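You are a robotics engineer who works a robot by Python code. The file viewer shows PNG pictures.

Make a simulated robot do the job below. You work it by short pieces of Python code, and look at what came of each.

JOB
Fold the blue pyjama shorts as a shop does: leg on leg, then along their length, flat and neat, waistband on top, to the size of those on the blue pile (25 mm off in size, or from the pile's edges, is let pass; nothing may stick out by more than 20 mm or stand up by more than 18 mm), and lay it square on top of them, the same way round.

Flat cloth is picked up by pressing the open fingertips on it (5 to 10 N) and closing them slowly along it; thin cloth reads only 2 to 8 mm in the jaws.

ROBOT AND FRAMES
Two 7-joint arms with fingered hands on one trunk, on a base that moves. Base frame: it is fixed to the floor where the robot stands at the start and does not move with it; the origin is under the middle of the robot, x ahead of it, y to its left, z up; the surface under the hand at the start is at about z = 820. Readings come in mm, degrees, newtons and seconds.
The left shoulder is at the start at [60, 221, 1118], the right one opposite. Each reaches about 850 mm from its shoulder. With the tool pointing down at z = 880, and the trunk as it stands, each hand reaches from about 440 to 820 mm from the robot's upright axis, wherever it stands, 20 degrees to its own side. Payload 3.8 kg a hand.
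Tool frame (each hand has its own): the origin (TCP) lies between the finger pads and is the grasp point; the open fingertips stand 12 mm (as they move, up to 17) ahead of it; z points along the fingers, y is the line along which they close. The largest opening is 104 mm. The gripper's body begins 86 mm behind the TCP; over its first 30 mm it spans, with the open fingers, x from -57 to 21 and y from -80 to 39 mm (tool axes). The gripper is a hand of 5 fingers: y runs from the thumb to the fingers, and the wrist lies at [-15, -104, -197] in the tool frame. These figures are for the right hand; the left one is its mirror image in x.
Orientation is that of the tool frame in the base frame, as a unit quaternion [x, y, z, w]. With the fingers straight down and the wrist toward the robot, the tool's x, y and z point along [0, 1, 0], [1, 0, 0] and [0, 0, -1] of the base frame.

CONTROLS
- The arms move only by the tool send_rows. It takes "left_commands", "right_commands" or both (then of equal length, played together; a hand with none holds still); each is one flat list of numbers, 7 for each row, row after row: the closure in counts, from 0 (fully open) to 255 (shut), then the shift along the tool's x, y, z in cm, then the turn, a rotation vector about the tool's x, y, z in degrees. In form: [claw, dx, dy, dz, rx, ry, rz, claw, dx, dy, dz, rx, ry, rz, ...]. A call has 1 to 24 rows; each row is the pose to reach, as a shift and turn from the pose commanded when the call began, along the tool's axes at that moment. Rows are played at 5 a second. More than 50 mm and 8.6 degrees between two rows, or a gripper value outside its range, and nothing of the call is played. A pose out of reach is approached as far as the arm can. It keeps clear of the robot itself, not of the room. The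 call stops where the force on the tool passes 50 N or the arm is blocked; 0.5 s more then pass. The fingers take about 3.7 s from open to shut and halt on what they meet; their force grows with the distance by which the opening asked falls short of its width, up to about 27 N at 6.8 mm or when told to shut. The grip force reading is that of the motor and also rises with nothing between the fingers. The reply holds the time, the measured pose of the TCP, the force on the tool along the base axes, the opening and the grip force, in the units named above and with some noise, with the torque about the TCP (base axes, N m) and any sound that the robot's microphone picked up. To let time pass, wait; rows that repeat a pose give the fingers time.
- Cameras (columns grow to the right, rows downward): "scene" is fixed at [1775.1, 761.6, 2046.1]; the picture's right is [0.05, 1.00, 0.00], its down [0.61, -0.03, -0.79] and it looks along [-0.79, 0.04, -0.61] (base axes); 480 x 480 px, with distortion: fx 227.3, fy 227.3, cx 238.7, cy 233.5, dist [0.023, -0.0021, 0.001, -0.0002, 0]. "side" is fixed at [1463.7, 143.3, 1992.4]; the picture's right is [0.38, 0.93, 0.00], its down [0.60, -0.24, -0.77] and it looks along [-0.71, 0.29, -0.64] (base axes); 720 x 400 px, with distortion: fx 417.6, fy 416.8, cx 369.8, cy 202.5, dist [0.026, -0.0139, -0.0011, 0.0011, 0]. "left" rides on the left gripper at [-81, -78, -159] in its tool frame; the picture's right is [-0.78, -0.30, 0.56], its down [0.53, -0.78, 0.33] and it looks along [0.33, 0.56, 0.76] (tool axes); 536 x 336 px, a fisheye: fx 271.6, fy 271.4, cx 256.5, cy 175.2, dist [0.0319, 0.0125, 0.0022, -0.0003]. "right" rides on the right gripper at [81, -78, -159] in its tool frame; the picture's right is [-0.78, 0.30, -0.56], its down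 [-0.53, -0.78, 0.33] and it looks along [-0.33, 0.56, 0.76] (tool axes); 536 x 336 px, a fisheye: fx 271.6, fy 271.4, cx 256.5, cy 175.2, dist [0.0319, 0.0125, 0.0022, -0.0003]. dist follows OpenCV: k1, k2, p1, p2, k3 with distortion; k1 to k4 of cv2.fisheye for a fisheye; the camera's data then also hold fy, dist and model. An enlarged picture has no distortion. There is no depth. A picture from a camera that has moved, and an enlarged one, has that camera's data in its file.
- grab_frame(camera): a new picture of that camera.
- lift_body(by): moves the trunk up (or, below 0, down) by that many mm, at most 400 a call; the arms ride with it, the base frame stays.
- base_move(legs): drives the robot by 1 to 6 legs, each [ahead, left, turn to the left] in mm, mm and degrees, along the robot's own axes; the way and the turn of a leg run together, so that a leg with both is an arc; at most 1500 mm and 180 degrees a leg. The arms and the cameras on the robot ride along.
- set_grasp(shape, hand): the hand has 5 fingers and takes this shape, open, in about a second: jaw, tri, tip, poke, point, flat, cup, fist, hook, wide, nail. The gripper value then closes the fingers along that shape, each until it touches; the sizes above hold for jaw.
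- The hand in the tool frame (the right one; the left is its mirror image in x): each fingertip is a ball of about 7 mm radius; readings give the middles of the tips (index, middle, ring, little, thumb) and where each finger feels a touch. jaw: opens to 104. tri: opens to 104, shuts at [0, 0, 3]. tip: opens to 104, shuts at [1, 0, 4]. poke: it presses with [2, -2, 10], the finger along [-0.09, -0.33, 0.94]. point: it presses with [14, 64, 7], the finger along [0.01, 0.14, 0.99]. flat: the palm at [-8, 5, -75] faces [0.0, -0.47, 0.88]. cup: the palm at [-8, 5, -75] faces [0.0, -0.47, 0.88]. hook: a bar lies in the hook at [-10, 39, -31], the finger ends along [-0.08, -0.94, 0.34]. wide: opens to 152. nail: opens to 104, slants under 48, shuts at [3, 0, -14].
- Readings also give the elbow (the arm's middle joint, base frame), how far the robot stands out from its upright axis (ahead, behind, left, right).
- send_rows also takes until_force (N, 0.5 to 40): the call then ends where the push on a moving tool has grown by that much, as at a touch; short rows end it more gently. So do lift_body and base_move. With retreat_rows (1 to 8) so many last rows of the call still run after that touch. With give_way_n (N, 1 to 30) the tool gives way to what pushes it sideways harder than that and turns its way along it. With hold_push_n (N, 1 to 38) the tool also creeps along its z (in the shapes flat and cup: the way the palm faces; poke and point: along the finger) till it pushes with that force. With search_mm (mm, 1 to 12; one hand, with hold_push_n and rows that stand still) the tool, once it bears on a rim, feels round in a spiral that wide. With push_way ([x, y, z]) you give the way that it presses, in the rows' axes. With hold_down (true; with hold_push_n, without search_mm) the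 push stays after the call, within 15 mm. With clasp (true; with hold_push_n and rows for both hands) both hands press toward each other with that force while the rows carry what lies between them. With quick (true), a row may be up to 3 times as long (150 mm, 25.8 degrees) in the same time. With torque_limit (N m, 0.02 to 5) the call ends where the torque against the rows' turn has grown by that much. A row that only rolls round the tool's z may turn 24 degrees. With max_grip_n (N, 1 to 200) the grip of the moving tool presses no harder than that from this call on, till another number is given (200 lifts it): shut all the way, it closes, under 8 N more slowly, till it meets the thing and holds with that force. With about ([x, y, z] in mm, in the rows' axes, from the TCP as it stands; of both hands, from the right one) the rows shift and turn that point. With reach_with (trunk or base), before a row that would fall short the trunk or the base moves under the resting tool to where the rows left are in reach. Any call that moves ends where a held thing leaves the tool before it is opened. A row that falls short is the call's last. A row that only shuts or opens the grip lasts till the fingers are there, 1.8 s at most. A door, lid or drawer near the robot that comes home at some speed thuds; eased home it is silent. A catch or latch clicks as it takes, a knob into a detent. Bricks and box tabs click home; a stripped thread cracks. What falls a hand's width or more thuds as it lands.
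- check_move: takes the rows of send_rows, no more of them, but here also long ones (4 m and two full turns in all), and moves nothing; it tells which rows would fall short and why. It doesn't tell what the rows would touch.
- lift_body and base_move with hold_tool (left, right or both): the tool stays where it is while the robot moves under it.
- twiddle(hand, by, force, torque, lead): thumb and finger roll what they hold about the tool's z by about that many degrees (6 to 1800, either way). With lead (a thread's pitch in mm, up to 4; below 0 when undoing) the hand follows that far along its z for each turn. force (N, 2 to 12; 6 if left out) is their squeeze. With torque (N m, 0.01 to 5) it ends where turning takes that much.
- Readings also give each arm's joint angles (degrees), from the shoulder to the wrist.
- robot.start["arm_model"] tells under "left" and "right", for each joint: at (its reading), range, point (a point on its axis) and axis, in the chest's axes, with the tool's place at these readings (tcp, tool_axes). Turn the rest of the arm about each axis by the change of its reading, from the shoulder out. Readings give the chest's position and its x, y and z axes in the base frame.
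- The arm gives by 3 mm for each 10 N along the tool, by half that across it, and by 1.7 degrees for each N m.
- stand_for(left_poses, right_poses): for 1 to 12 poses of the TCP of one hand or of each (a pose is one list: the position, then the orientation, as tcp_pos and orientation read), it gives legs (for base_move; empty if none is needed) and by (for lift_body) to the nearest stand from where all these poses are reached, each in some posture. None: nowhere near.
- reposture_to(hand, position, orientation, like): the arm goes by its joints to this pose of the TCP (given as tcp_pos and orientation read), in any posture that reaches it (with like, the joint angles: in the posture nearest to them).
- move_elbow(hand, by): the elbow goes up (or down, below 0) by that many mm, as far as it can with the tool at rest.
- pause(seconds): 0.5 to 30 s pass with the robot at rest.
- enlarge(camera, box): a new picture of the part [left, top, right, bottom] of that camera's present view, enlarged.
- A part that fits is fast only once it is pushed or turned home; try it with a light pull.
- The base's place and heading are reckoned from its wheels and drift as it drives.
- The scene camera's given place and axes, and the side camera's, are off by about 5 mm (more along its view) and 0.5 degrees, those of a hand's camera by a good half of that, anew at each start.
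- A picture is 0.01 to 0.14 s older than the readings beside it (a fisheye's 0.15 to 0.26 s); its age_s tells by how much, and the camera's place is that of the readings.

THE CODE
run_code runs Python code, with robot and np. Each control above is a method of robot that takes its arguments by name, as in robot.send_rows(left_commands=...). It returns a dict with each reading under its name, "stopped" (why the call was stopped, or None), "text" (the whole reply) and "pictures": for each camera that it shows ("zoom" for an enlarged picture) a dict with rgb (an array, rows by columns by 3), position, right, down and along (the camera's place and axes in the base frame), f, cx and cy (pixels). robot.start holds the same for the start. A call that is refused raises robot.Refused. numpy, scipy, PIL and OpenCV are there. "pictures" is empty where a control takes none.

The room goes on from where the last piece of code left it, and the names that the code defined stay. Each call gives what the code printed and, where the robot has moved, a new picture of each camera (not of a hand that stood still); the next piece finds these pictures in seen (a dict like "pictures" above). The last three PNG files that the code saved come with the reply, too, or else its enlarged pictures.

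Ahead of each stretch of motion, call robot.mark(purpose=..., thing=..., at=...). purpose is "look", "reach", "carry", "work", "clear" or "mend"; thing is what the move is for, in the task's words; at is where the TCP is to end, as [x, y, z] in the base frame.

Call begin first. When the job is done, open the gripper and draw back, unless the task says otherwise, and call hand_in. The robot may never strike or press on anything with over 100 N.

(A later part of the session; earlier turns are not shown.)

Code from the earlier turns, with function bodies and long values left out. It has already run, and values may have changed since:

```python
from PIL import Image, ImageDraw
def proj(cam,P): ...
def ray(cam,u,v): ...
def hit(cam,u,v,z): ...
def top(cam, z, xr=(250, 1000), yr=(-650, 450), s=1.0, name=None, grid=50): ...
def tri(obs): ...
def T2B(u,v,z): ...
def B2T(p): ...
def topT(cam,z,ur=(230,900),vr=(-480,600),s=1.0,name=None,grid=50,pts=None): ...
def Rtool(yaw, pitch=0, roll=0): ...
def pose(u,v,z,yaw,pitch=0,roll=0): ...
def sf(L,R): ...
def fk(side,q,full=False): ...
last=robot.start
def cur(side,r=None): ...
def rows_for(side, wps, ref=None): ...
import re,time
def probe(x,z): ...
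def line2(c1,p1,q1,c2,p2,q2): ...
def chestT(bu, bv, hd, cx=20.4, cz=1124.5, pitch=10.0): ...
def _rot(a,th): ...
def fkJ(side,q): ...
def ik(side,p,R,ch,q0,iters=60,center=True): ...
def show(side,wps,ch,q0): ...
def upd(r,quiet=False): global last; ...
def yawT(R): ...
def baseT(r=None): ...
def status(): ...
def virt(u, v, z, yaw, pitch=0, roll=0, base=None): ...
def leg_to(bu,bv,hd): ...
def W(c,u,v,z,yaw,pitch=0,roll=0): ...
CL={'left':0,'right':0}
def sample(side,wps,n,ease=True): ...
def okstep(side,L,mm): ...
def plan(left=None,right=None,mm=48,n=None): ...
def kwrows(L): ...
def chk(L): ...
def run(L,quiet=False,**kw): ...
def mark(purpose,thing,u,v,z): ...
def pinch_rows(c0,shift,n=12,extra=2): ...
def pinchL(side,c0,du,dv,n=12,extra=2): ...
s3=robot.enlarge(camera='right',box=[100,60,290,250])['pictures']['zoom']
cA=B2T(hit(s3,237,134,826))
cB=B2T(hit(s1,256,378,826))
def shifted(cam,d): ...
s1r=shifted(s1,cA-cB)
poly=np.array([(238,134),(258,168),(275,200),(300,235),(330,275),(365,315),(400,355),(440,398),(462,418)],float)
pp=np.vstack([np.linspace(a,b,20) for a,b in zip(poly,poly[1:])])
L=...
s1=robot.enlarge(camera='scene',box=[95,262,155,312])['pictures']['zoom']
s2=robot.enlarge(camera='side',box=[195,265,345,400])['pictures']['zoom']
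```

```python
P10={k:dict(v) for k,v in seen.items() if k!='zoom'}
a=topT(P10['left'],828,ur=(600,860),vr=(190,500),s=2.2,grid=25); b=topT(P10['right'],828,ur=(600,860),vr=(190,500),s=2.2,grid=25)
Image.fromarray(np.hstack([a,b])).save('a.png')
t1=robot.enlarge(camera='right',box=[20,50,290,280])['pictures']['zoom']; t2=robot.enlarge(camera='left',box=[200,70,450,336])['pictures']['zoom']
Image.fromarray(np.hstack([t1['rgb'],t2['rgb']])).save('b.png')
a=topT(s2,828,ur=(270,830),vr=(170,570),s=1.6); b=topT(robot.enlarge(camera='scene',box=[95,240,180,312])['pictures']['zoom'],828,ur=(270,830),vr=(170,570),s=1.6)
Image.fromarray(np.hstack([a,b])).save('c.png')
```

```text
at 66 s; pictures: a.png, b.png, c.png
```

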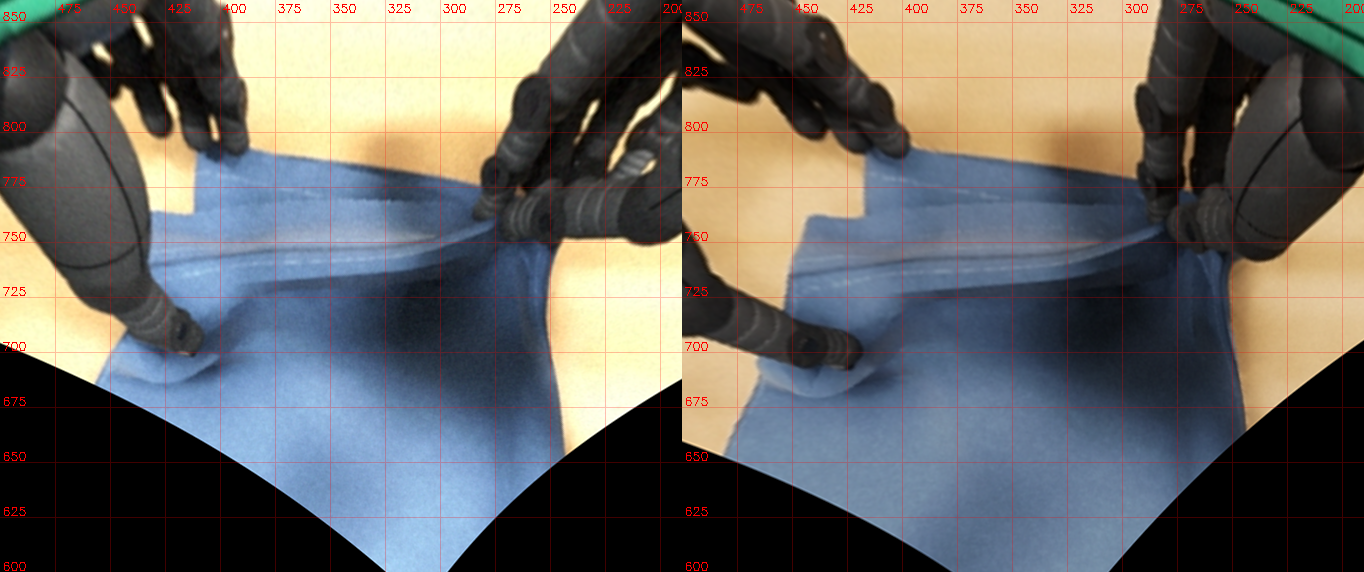

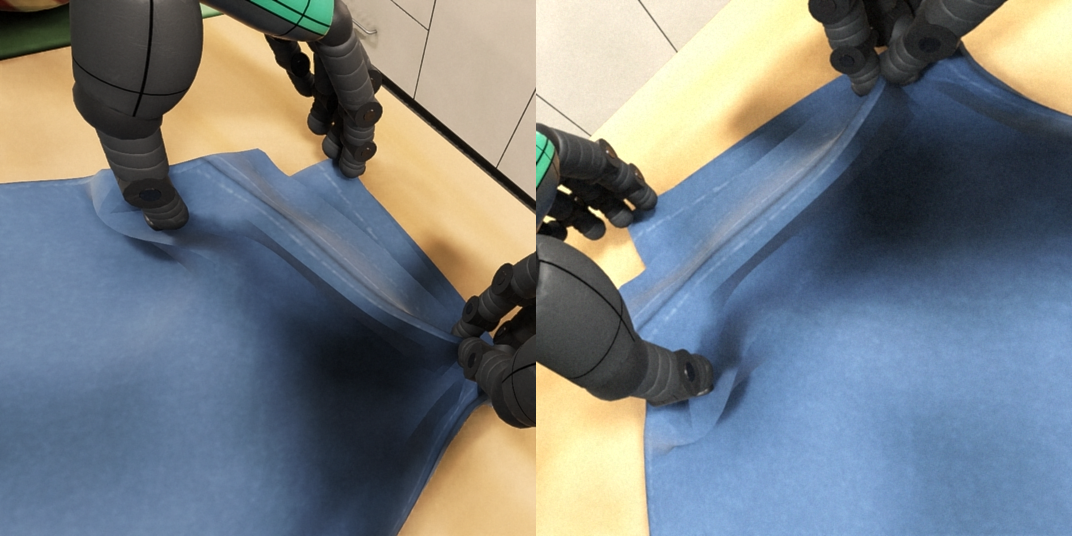

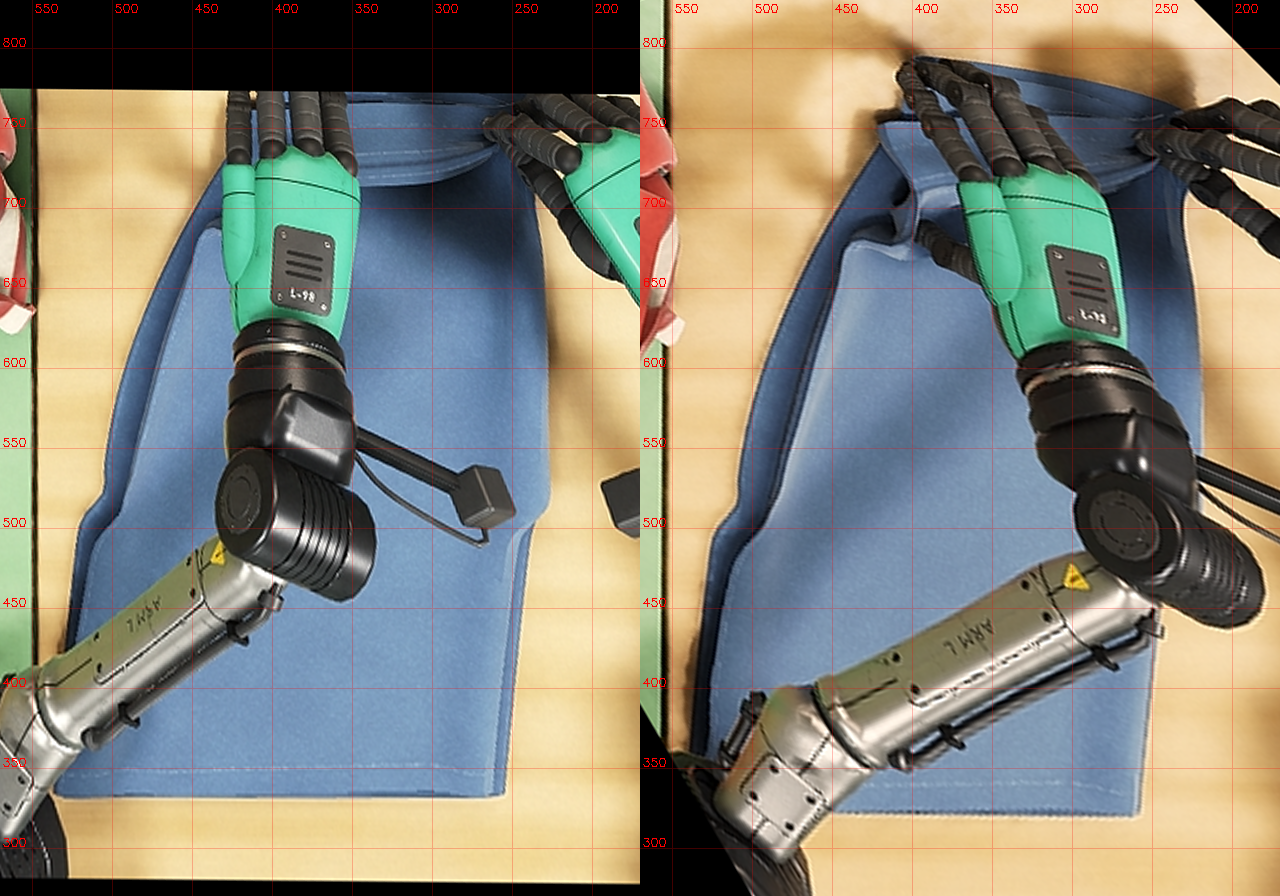

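```python
mark('mend','blue pyjama shorts, lower half of the waistband',745,422,839)
L=plan(left=[W(68,737,399,851,-10,-8,-2),W(68,735,399,841,-10,-11,-2)],right=[W(255,757,265,846,20,0,16)],n=4)
if chk(L):
    run(L,quiet=True)
    Ls=[W(68,735,399,841,-10,-11,-2)]*4+[W(68,735+11*f,399+24*f,841,-10,-11,-2) for f in np.linspace(0,1,7)[1:]]
    r=run({'left':Ls},hold_push_n=3)
t1=robot.enlarge(camera='right',box=[20,50,290,280])['pictures']['zoom']; t2=robot.enlarge(camera='left',box=[200,70,450,336])['pictures']['zoom']
a=topT(t2,826,ur=(600,860),vr=(190,500),s=2.2,grid=25); b=topT(t1,826,ur=(600,860),vr=(190,500),s=2.2,grid=25)
Image.fromarray(np.hstack([a,b])).save('a.png')
Image.fromarray(robot.enlarge(camera='scene',box=[95,262,155,312])['pictures']['zoom']['rgb']).save('b.png')
```

```text
4 rows: every row is in reach
t 70.3 stopped None base [-3.000e-01  3.382e+02  1.800e+00] chest [183.7, 290.6, 1013.0] pitch 19.0
  left [744.8 422.4 837.2] yaw -10.3 zT [-0.19 -0.01 -0.98] w 75.1 g 0.1 F [-1.9, -1.9, 3.1] q [99, 6, -49, 43, 47, -82, 16] elb [388.0, 574.0, 968.0]
  right [755.7 265.9 844.6] yaw 20.0 zT [-0.1   0.26 -0.96] w 1.4 g 27.0 F [0.5, 0.1, 0.3] q [114, 26, -95, 56, 103, -52, 13] elb [385.0, 23.0, 1023.0]
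at 70 s; pictures: scene, right, left, side, a.png, b.png
```

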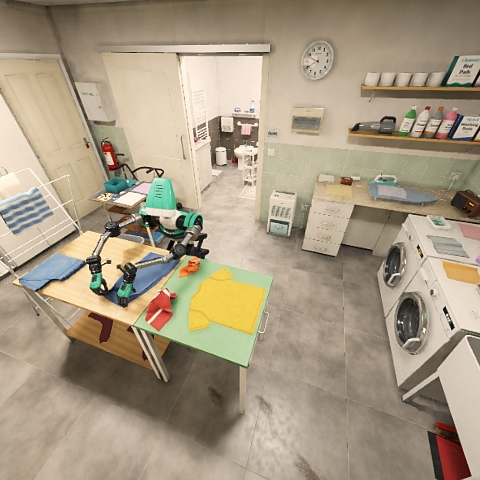

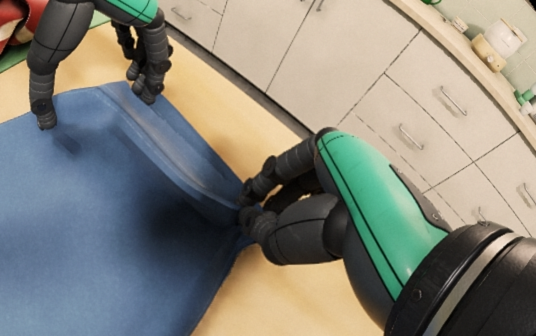

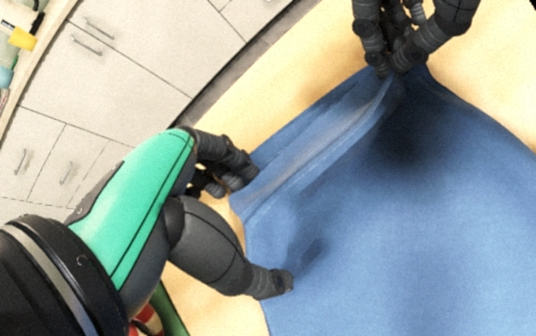

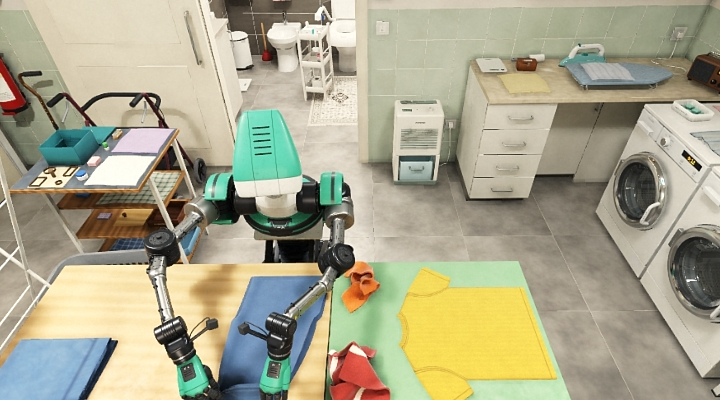

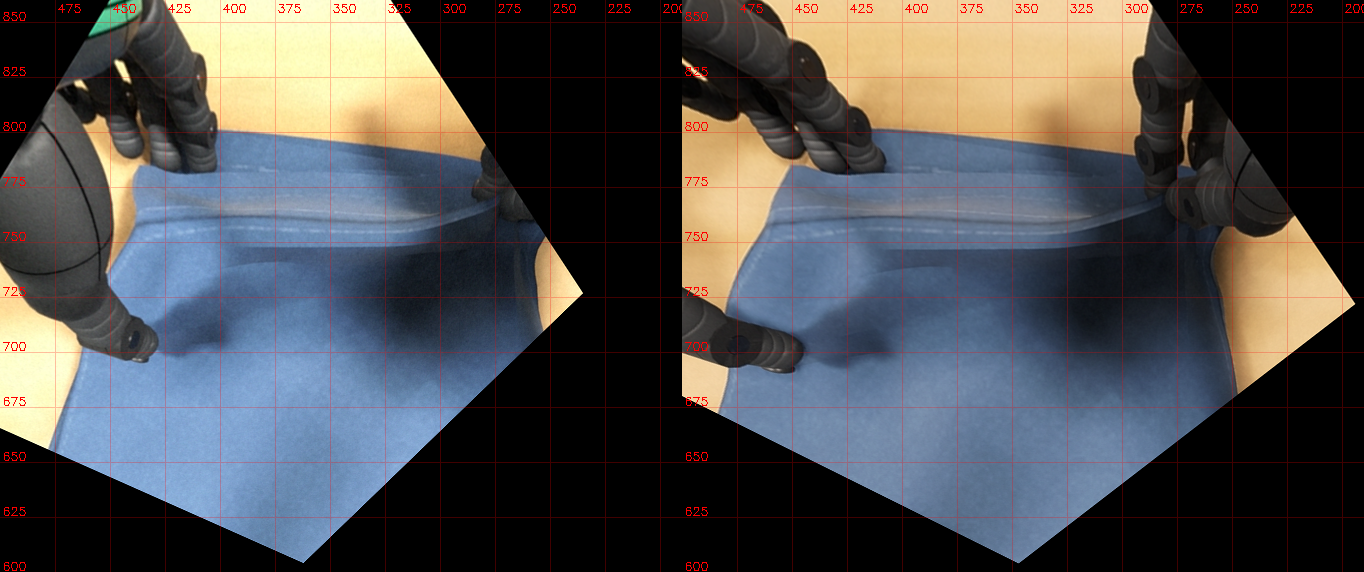

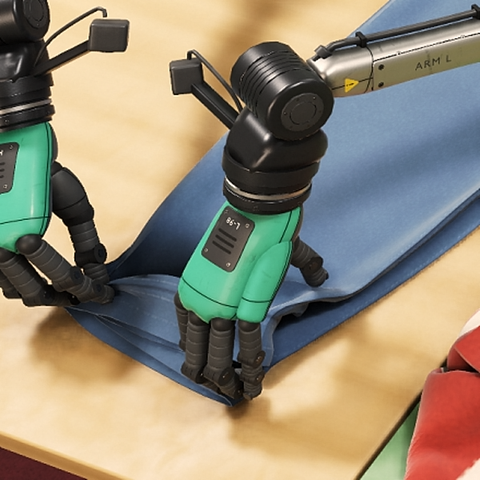

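```python
mark('mend','blue pyjama shorts, upper half of the waistband',752,408,840)
seq=[(745,422,846),(740,415,856),(731,409,856),(729,408,847),(729,408,840.5),(729,408,839.5),(734,408,839.5),(740,408,839.5),(746,408,839.5),(751,408,839.5),(752,408,839.5)]
L={'left':[W(68,u,v,z,-10,-11,-2) for u,v,z in seq]}
if chk(L): run(L)
def look(ur=(600,860),vr=(190,500),z=826):
    t1=robot.enlarge(camera='right',box=[20,50,290,280])['pictures']['zoom']; t2=robot.enlarge(camera='left',box=[200,70,450,336])['pictures']['zoom']
    a=topT(t2,z,ur=ur,vr=vr,s=2.2,grid=25); b=topT(t1,z,ur=ur,vr=vr,s=2.2,grid=25)
    Image.fromarray(np.hstack([a,b])).save('a.png')
    Image.fromarray(robot.enlarge(camera='scene',box=[95,262,155,312])['pictures']['zoom']['rgb']).save('b.png')
    Image.fromarray(np.hstack([t2['rgb'],t1['rgb']])).save('c.png')
look()
```

```text
11 rows: every row is in reach
t 73.0 stopped None base [-3.000e-01  3.382e+02  1.800e+00] chest [183.8, 290.8, 1013.0] pitch 19.0
  left [751.9 409.5 838. ] yaw -9.8 zT [-0.2  -0.   -0.98] w 74.8 g 0.0 F [-1.3, 0.5, 1.9] q [102, 1, -49, 34, 46, -80, 14] elb [389.0, 549.0, 984.0]
  right [755.8 266.  845. ] yaw 20.0 zT [-0.1   0.26 -0.96] w 1.4 g 27.0 F [0.5, -0.1, 0.3] q [114, 26, -95, 56, 103, -52, 13] elb [385.0, 23.0, 1023.0]
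at 73 s; pictures: scene, left, side, a.png, b.png, c.png
```

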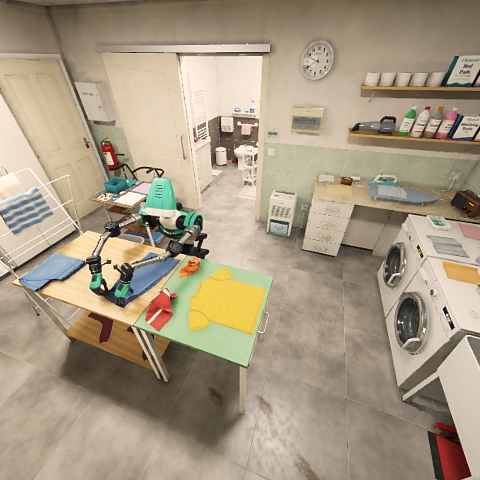

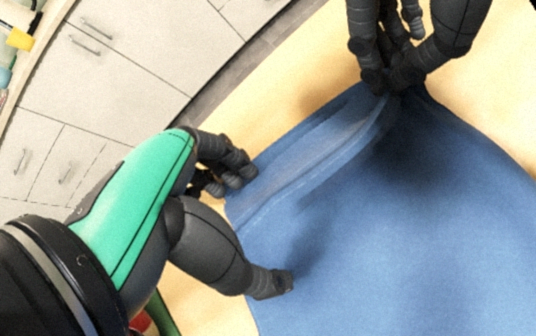

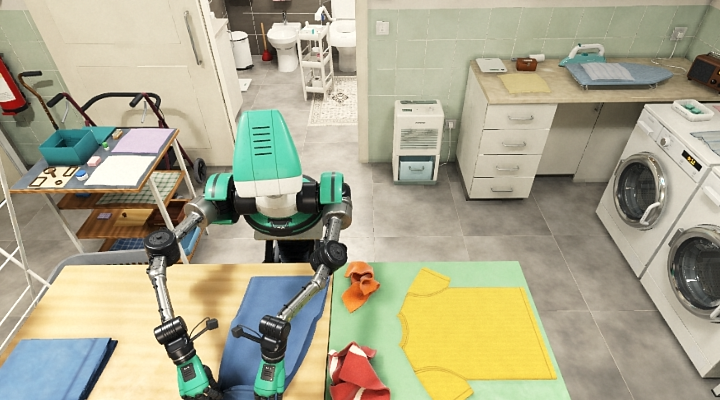

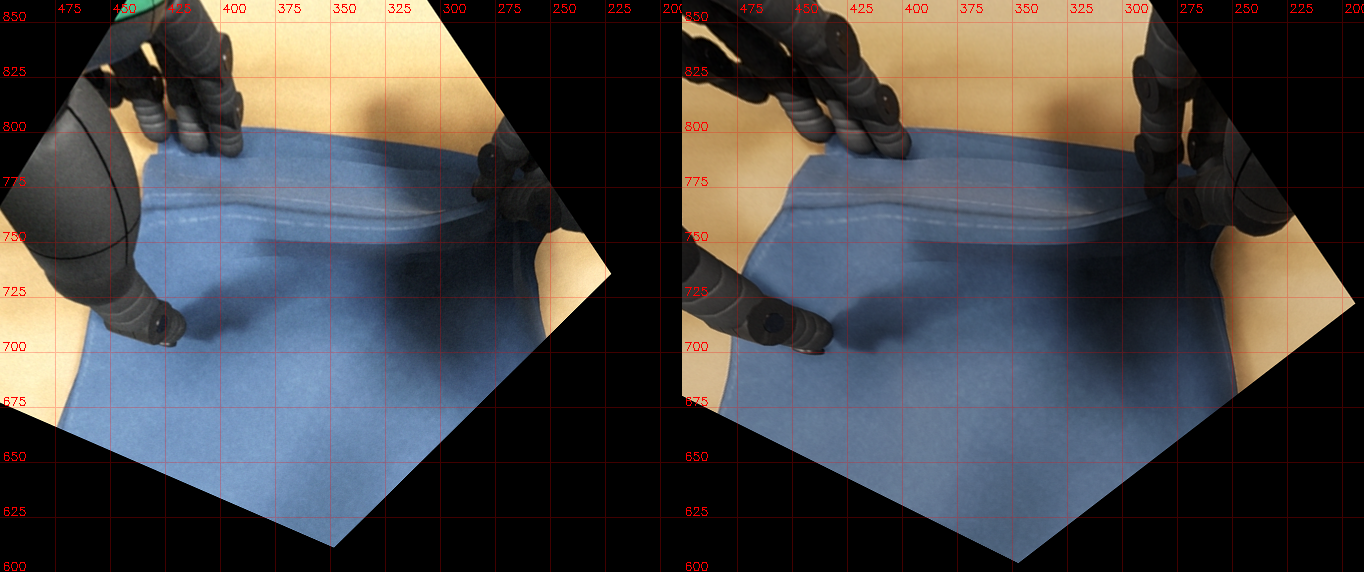

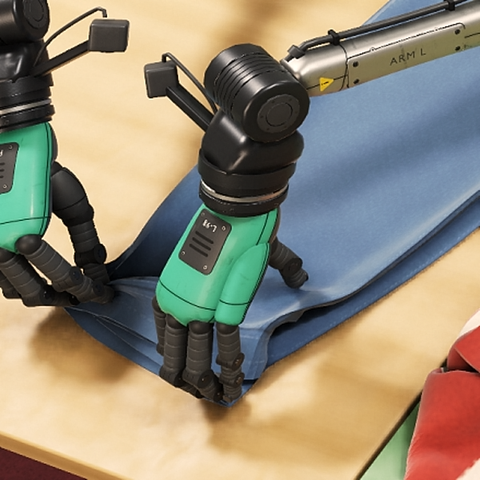

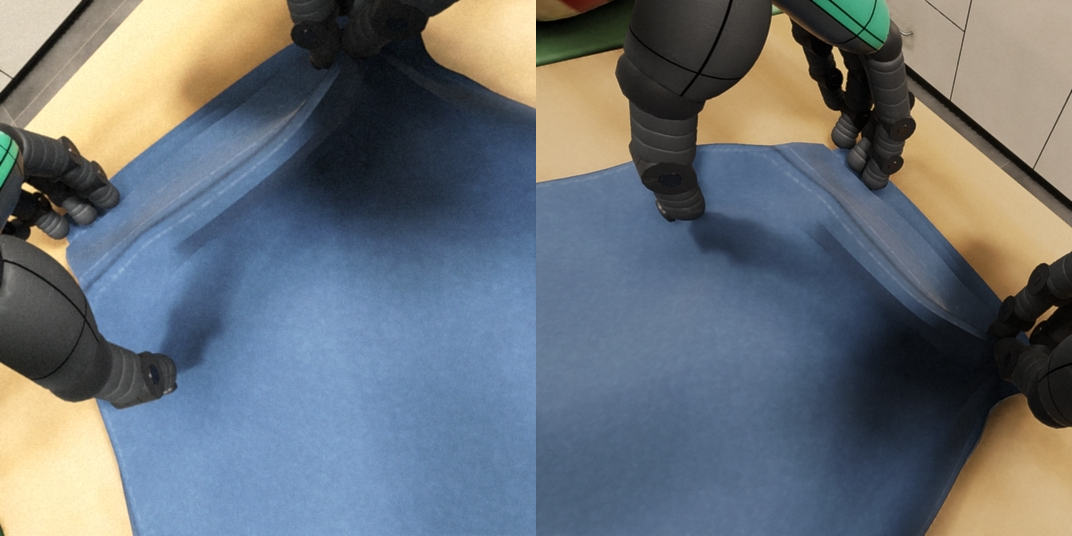

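```python
mark('mend','blue pyjama shorts, waistband (all layers)',749,408,830)
L=plan(left=[W(68,749,408,832.5,-9,-0.5,-2)],right=[W(255,742,267,855,20,0,14)],n=3)
if chk(L):
    run(L,quiet=True)
    r=upd(robot.send_rows(left_commands=[68.,0,0,0,0,0,0]*6,hold_push_n=10))
def cop(side,r=None):
    r=r or last; F=np.array(r[side+'_ft_force']); M=np.array(r[side+'_moment']); R=cur(side,r)[1]
    c=np.array([-M[1]/F[2],M[0]/F[2],0])*1000; return np.round(R.T@c,1)[:2]
print('cop',cop('left'),last['left_fingertips'])
look()
```

```text
3 rows: every row is in reach
t 75.9 stopped None base [-3.000e-01  3.382e+02  1.800e+00] chest [183.4, 291.0, 1013.1] pitch 18.9
  left [749.7 407.7 828.8] yaw -8.8 zT [-0.01 -0.03 -1.  ] w 80.4 g 0.1 F [1.9, -0.2, 10.8] q [91, 11, -50, 60, 40, -76, 25] elb [378.0, 601.0, 929.0]
  right [741.3 266.5 854.2] yaw 20.0 zT [-0.08  0.22 -0.97] w 1.4 g 26.9 F [0.6, -0.4, -0.3] q [117, 29, -97, 63, 100, -52, 19] elb [379.0, 10.0, 1034.0]
cop [  5.6 -16.1] [[-5.9, 45.0, 5.2], [10.4, 45.1, 4.3], [28.5, 45.1, -0.1], [43.3, 47.3, -13.4], [-0.2, -46.1, 3.8]]
at 76 s; pictures: scene, right, left, side, a.png, b.png, c.png
```

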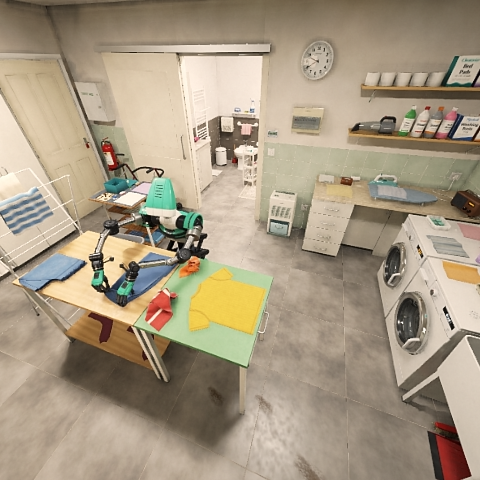

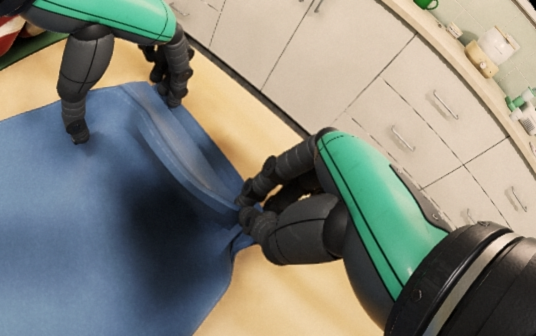

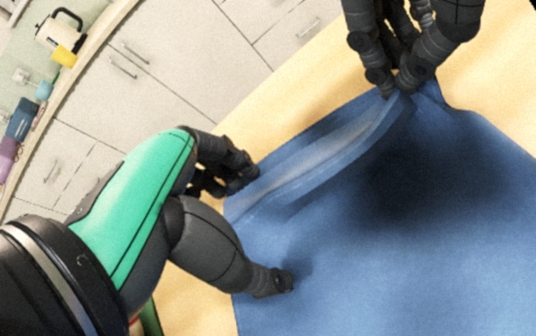

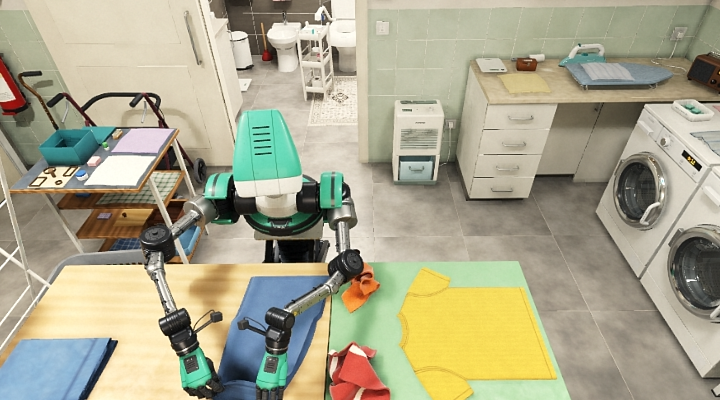

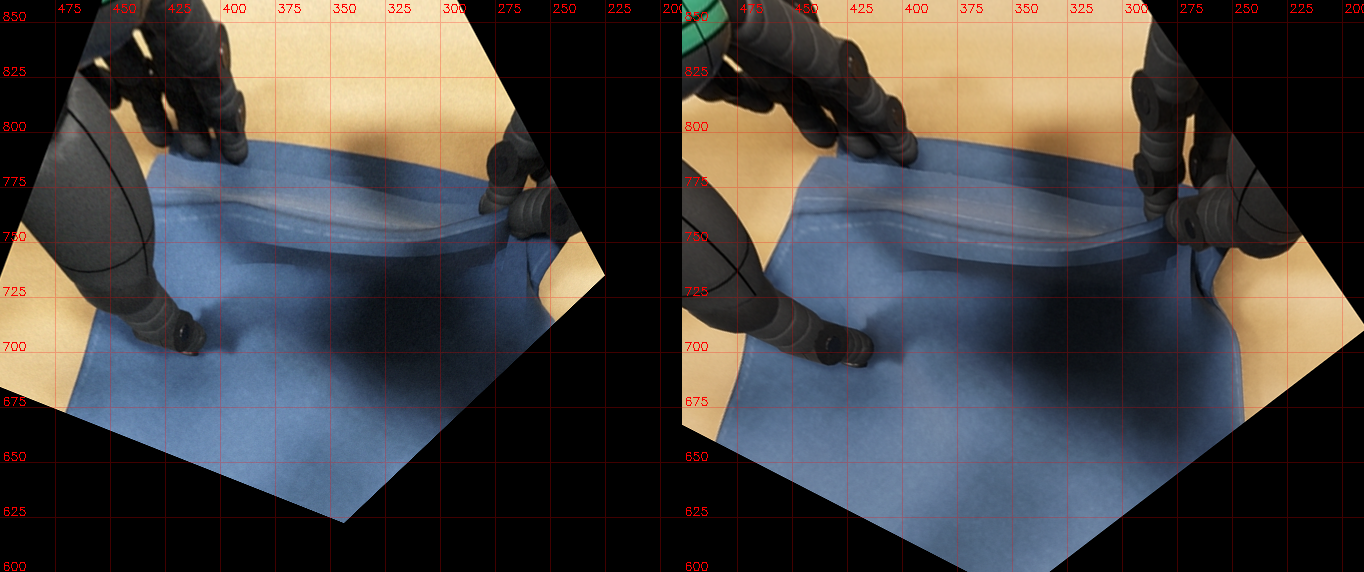

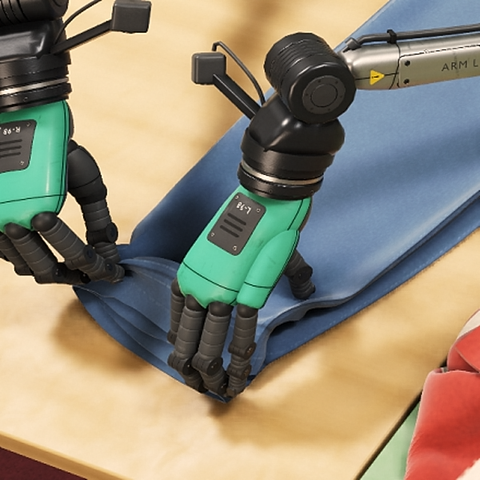

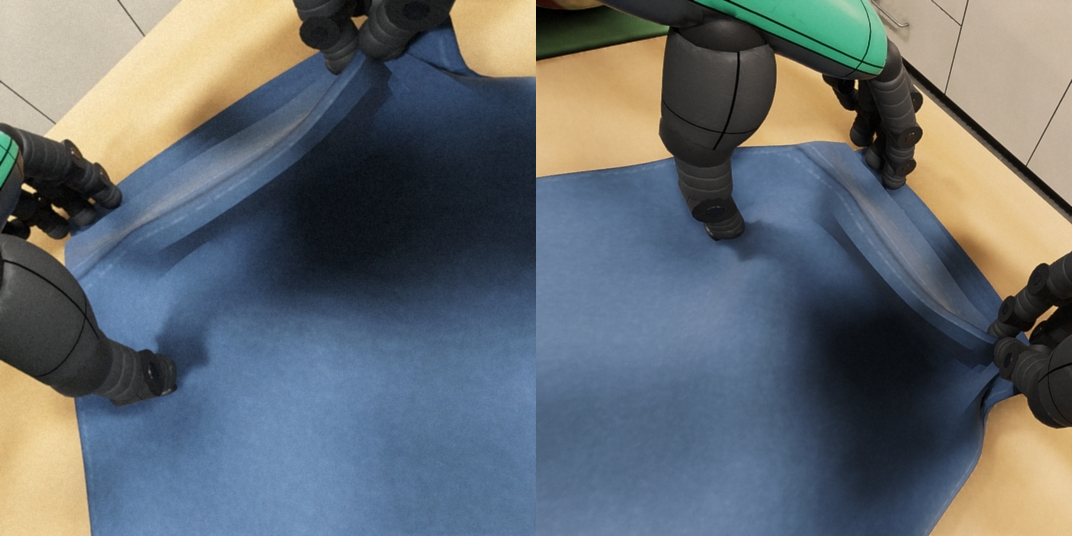

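```python
mark('mend','blue pyjama shorts, waistband (all layers)',710,408,830)
r=run({'left':pinchL('left',68,-40,0,n=18,extra=2)},hold_push_n=10)
print(last['left_fingertips'])
look()
```

```text
t 80.1 stopped None base [-3.000e-01  3.382e+02  1.800e+00] chest [183.7, 290.8, 1013.1] pitch 19.0
  left [710.7 407.6 828.8] yaw -8.8 zT [-0.   -0.03 -1.  ] w 75.3 g 0.0 F [4.0, -2.2, 10.3] q [86, 17, -49, 75, 39, -81, 31] elb [366.0, 630.0, 907.0]
  right [741.4 266.6 854.2] yaw 20.0 zT [-0.08  0.22 -0.97] w 1.4 g 27.4 F [-0.1, 0.3, -0.4] q [117, 29, -97, 63, 100, -52, 19] elb [379.0, 10.0, 1034.0]
[[-5.8, 44.9, 3.7], [10.4, 45.1, 4.3], [28.5, 45.1, -0.1], [43.3, 47.3, -13.4], [-0.2, -46.3, 2.8]]
at 80 s; pictures: scene, left, side, a.png, b.png, c.png
```

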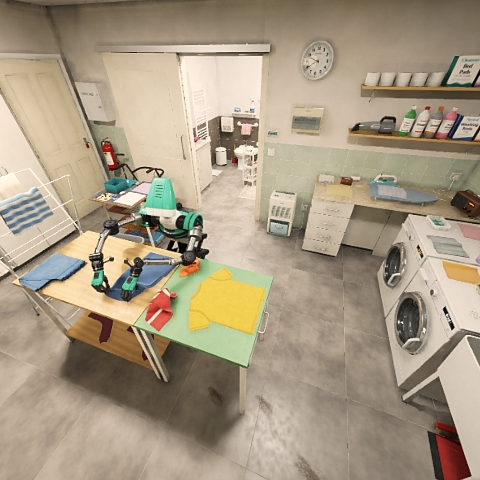

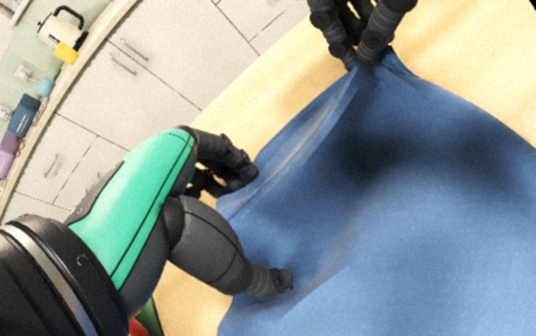

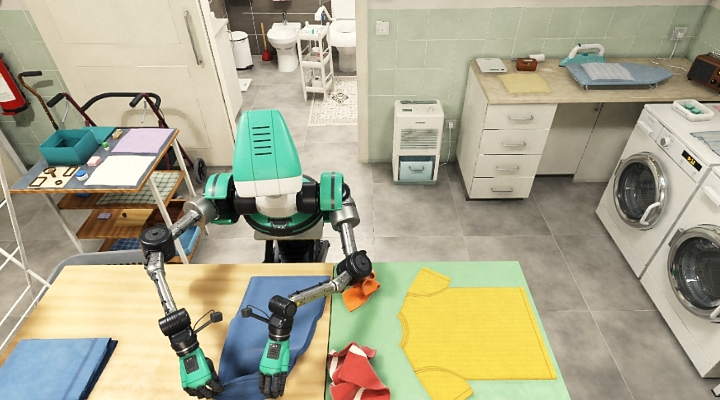

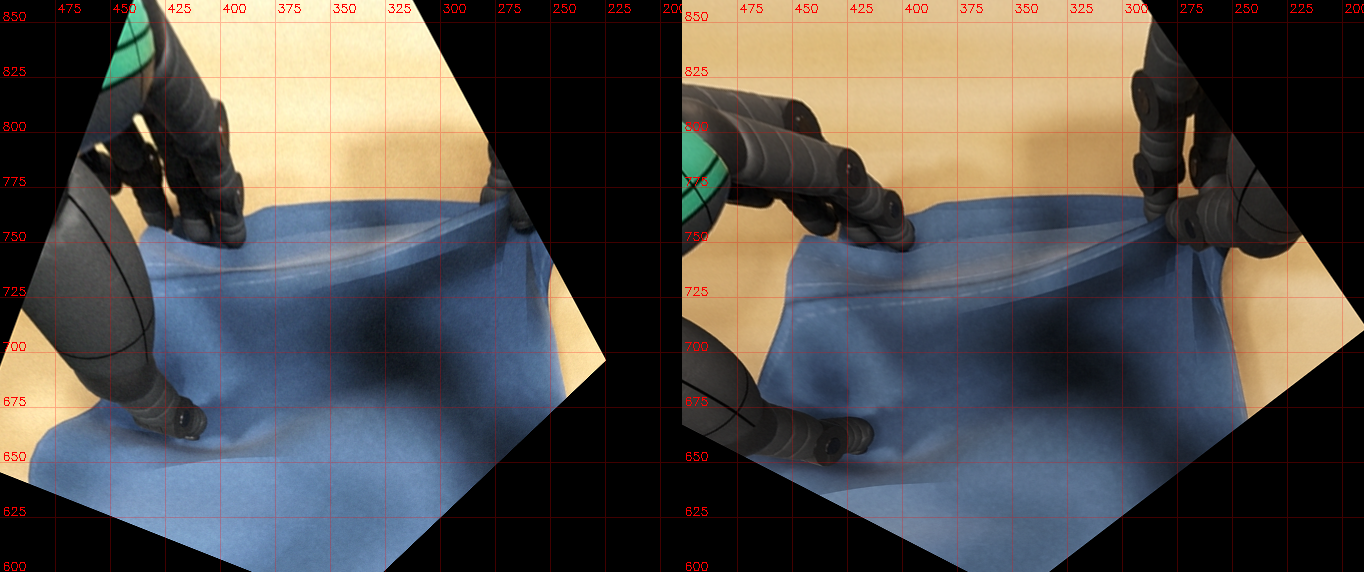

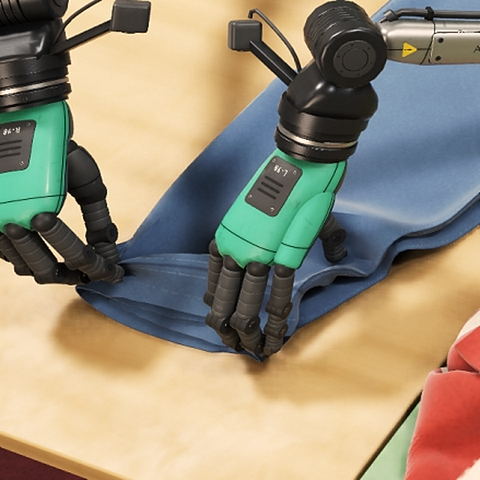

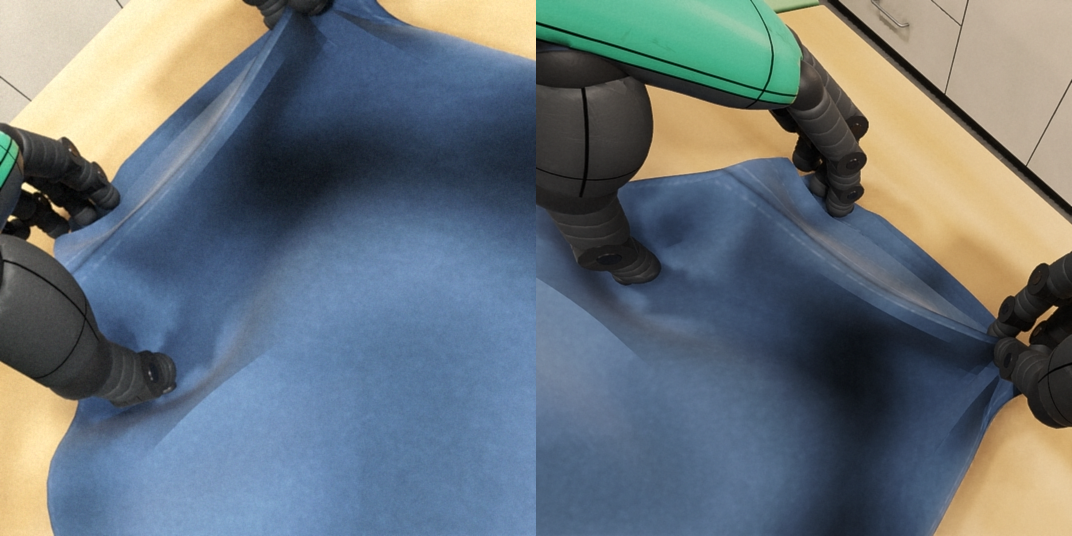

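```python
print(r['text']); print([w[0] for w in pinchL('left',68,-40,0,n=18,extra=2)])
```

```text
clock: 80.1
left_tcp_pos: [810.6, 118.8, 828.8]
left_orientation: [0.867, 0.498, -0.014, 0.008]
left_ft_force: [4.0, -2.2, 10.3]
left_mean force: [4.09, -1.92, 10.38]
left_moment: [0.15, 0.13, 0.0]
left_width: 75.3
left_grasp_force: 0.0
left_shape: jaw
left_fingertips: [[-5.8, 44.9, 3.7], [10.4, 45.1, 4.3], [28.5, 45.1, -0.1], [43.3, 47.3, -13.4], [-0.2, -46.3, 2.8]]
left_joint angles: [86.1, 16.6, -49.0, 75.1, 39.3, -81.4, 31.0]
left_elbow: [571.1, 452.0, 907.1]
right_tcp_pos: [787.5, -23.7, 854.2]
right_orientation: [0.711, 0.693, 0.086, -0.084]
right_ft_force: [-0.1, 0.3, -0.4]
right_mean force: [-0.14, 0.26, -0.43]
right_moment: [0.04, -0.01, 0.03]
right_width: 1.4
right_grasp_force: 27.4
right_shape: jaw
right_fingertips: [[10.7, 13.5, 5.5], [-10.6, 3.7, 1.1], [-26.9, 4.3, 0.0], [-43.1, 4.5, -11.7], [3.8, 3.3, -0.7]]
right_joint angles: [116.9, 29.0, -96.6, 62.7, 99.6, -51.7, 18.7]
right_elbow: [356.2, -130.1, 1034.0]
left joints allow a turn about the tool's z of: [70.0, -80.0]
trunk travel left (down, up): [-99.0, 358.0]
robot x, y, heading: [123.7, 314.8, -19.7]
stands out: [800.0, 370.0, 360.0, 410.0]
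chest position: [183.7, 290.8, 1013.1]
chest axes: [[0.889, -0.3225, -0.3251], [0.3411, 0.94, 0.0001], [0.3055, -0.111, 0.9457]]
[78, 89, 99, 110, 120, 130, 141, 151, 162, 172, 182, 193, 203, 213, 224, 234, 245, 255, 255, 255]
at 80 s; pictures: none, as the robot has not moved
```

```python
rows=[]
for c in (68,68,78,89,100,111,122,133): rows+=[float(c),0,0,0,0,0,0]
r=upd(robot.send_rows(left_commands=rows,hold_push_n=7)); CL['left']=133
print(last['left_fingertips'],cop('left'))
print([l for l in r['text'].split('\n') if not re.match(r'(left|right)_|chest|robot x|stands|trunk|clock',l)])
```

```text
t 84.3 stopped None base [-3.000e-01  3.382e+02  1.800e+00] chest [183.8, 290.8, 1013.0] pitch 19.0
  left [709.7 407.5 828.9] yaw -8.8 zT [-0.01 -0.03 -1.  ] w 54.4 g 15.8 F [0.6, -0.2, 7.7] q [86, 17, -49, 75, 39, -82, 31] elb [366.0, 629.0, 907.0]
  right [741.9 266.6 854.3] yaw 20.0 zT [-0.08  0.22 -0.97] w 1.4 g 27.1 F [-0.1, 0.0, -0.4] q [117, 29, -97, 62, 100, -52, 19] elb [380.0, 10.0, 1034.0]
[[-6.2, 33.4, 3.9], [10.8, 34.5, 3.0], [27.8, 31.0, 0.9], [43.2, 32.9, -12.0], [-0.3, -34.6, 2.9]] [ -0.4 -23.8]
["left joints allow a turn about the tool's z of: [70.0, -80.0]"]
at 84 s; pictures: scene, left, side
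```

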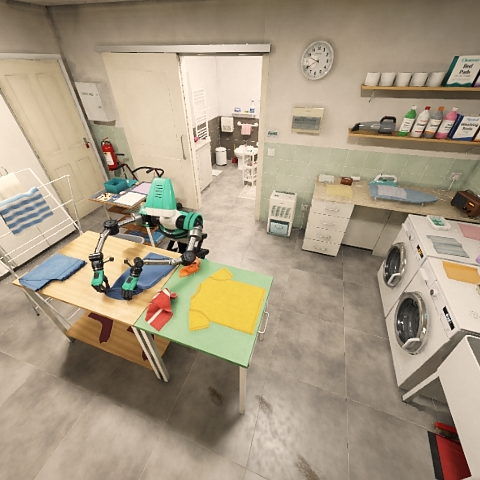

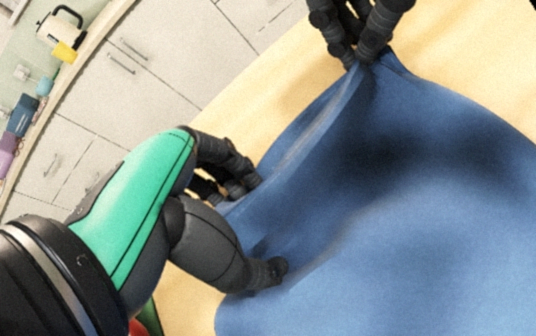

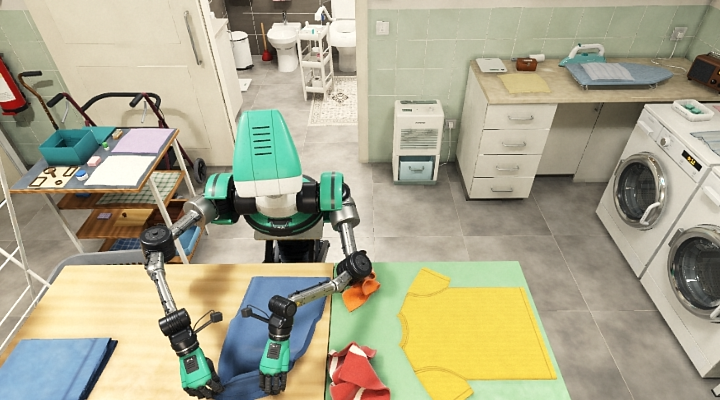

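```python
rows=[]
for c in (133,148,163,178,193,208,223,238,255,255): rows+=[float(c),0,0,0,1.2,0,0]
r=upd(robot.send_rows(left_commands=rows,hold_push_n=7)); CL['left']=255
print(last['left_fingertips'],cop('left'))
look()
```

```text
t 89.0 stopped None base [-3.000e-01  3.382e+02  1.800e+00] chest [183.8, 291.0, 1013.1] pitch 19.0
  left [710.  408.1 829.4] yaw -8.8 zT [-0.03 -0.03 -1.  ] w 12.5 g 27.0 F [2.2, -1.1, 7.9] q [87, 16, -49, 74, 40, -82, 30] elb [368.0, 626.0, 909.0]
  right [742.  266.7 854.4] yaw 20.0 zT [-0.08  0.22 -0.97] w 1.4 g 27.1 F [0.3, -0.1, -0.4] q [117, 29, -96, 62, 100, -52, 19] elb [380.0, 10.0, 1034.0]
[[-7.2, 17.2, 5.0], [10.8, 14.0, 3.2], [28.2, 10.2, 0.8], [43.2, 10.4, -12.6], [-3.5, -3.4, -1.1]] [-1.  10.8]
at 89 s; pictures: scene, left, side, a.png, b.png, c.png
```

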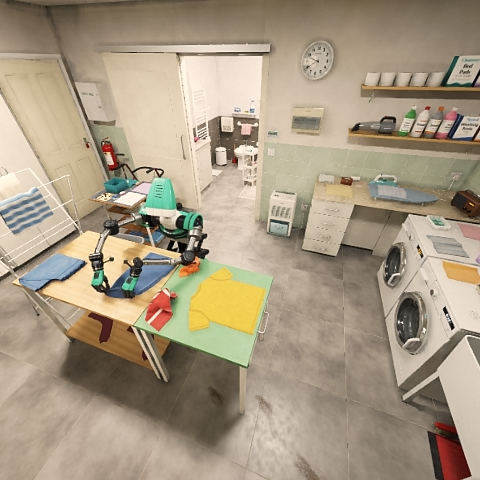

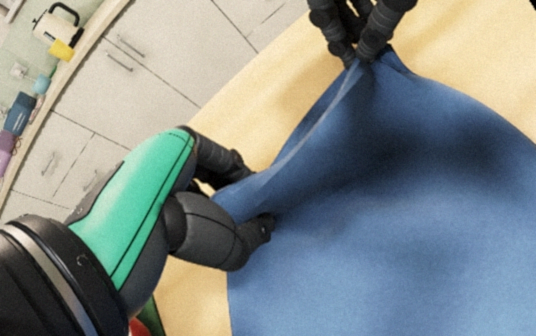

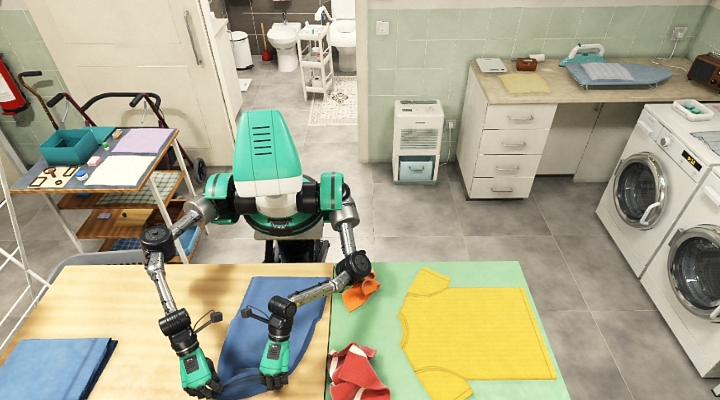

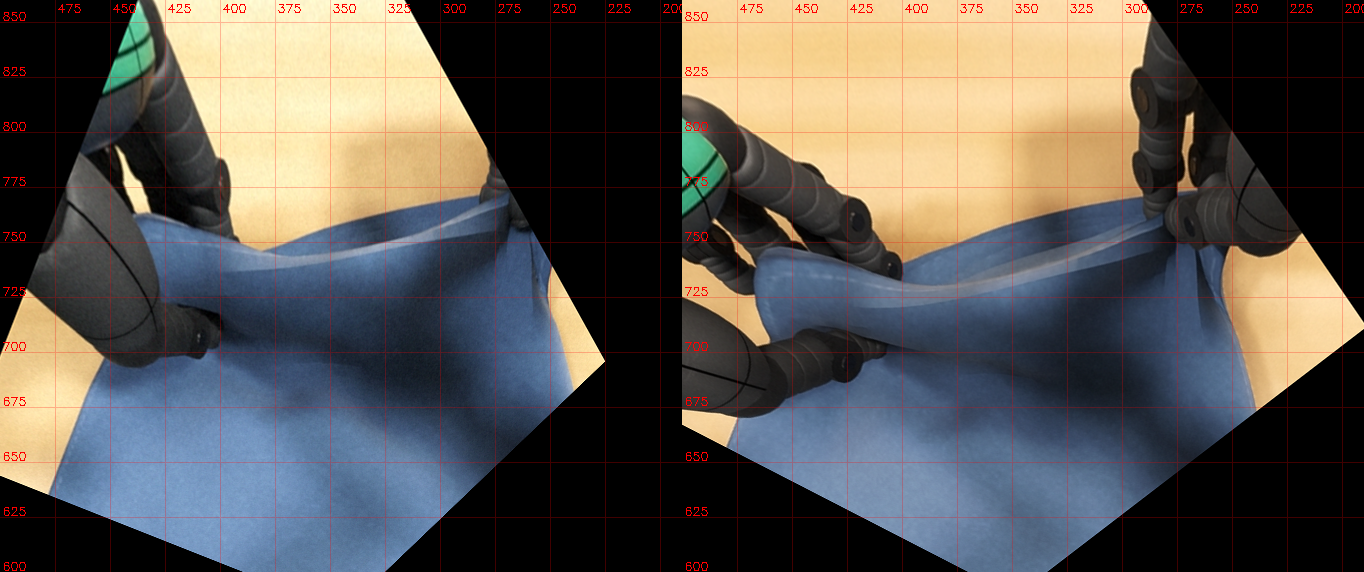

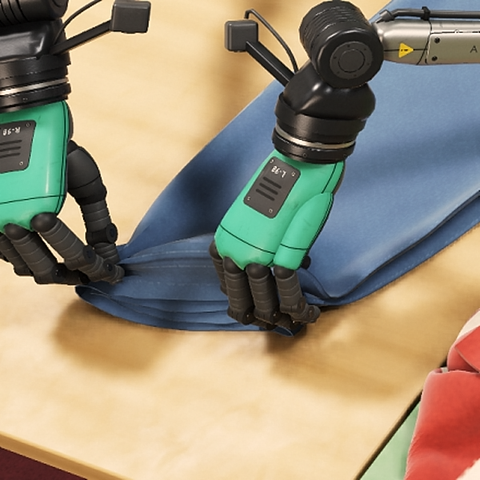

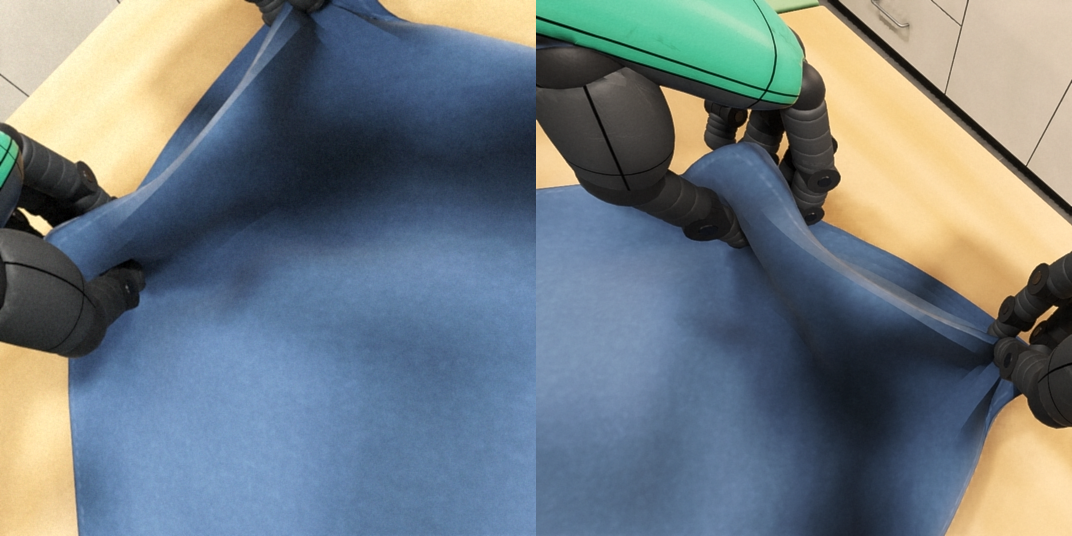

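```python
mark('work','blue pyjama shorts, fold along the length',685,408,900)
L=plan(left=[W(255,706,408,856,-10,0,-3),W(255,684,408,900,-13,3,-4)],right=[W(255,737,267,875,20,0,12),W(255,714,267,918,18,3,9)],mm=14)
if chk(L): run(L)
t1=robot.enlarge(camera='right',box=[20,50,290,280])['pictures']['zoom']; t2=robot.enlarge(camera='left',box=[200,70,450,336])['pictures']['zoom']; s1=robot.enlarge(camera='scene',box=[95,255,155,312])
```

```text
7 rows: every row is in reach
t 90.8 stopped None base [-3.000e-01  3.382e+02  1.800e+00] chest [184.6, 290.5, 1012.4] pitch 19.1
  left [683.9 407.8 894.6] yaw -13.2 zT [ 0.02 -0.08 -1.  ] w 6.3 g 26.6 F [0.3, -0.4, -1.4] q [88, 20, -44, 84, 44, -87, 29] elb [366.0, 646.0, 919.0]
  right [713.9 266.4 917.4] yaw 18.0 zT [-0.    0.17 -0.99] w 1.4 g 26.6 F [0.1, 0.0, -0.5] q [127, 34, -100, 76, 94, -54, 31] elb [360.0, -14.0, 1074.0]
at 91 s; pictures: scene, right, left, side, 198_zoom.png, 199_zoom.png, 200_zoom.png
```

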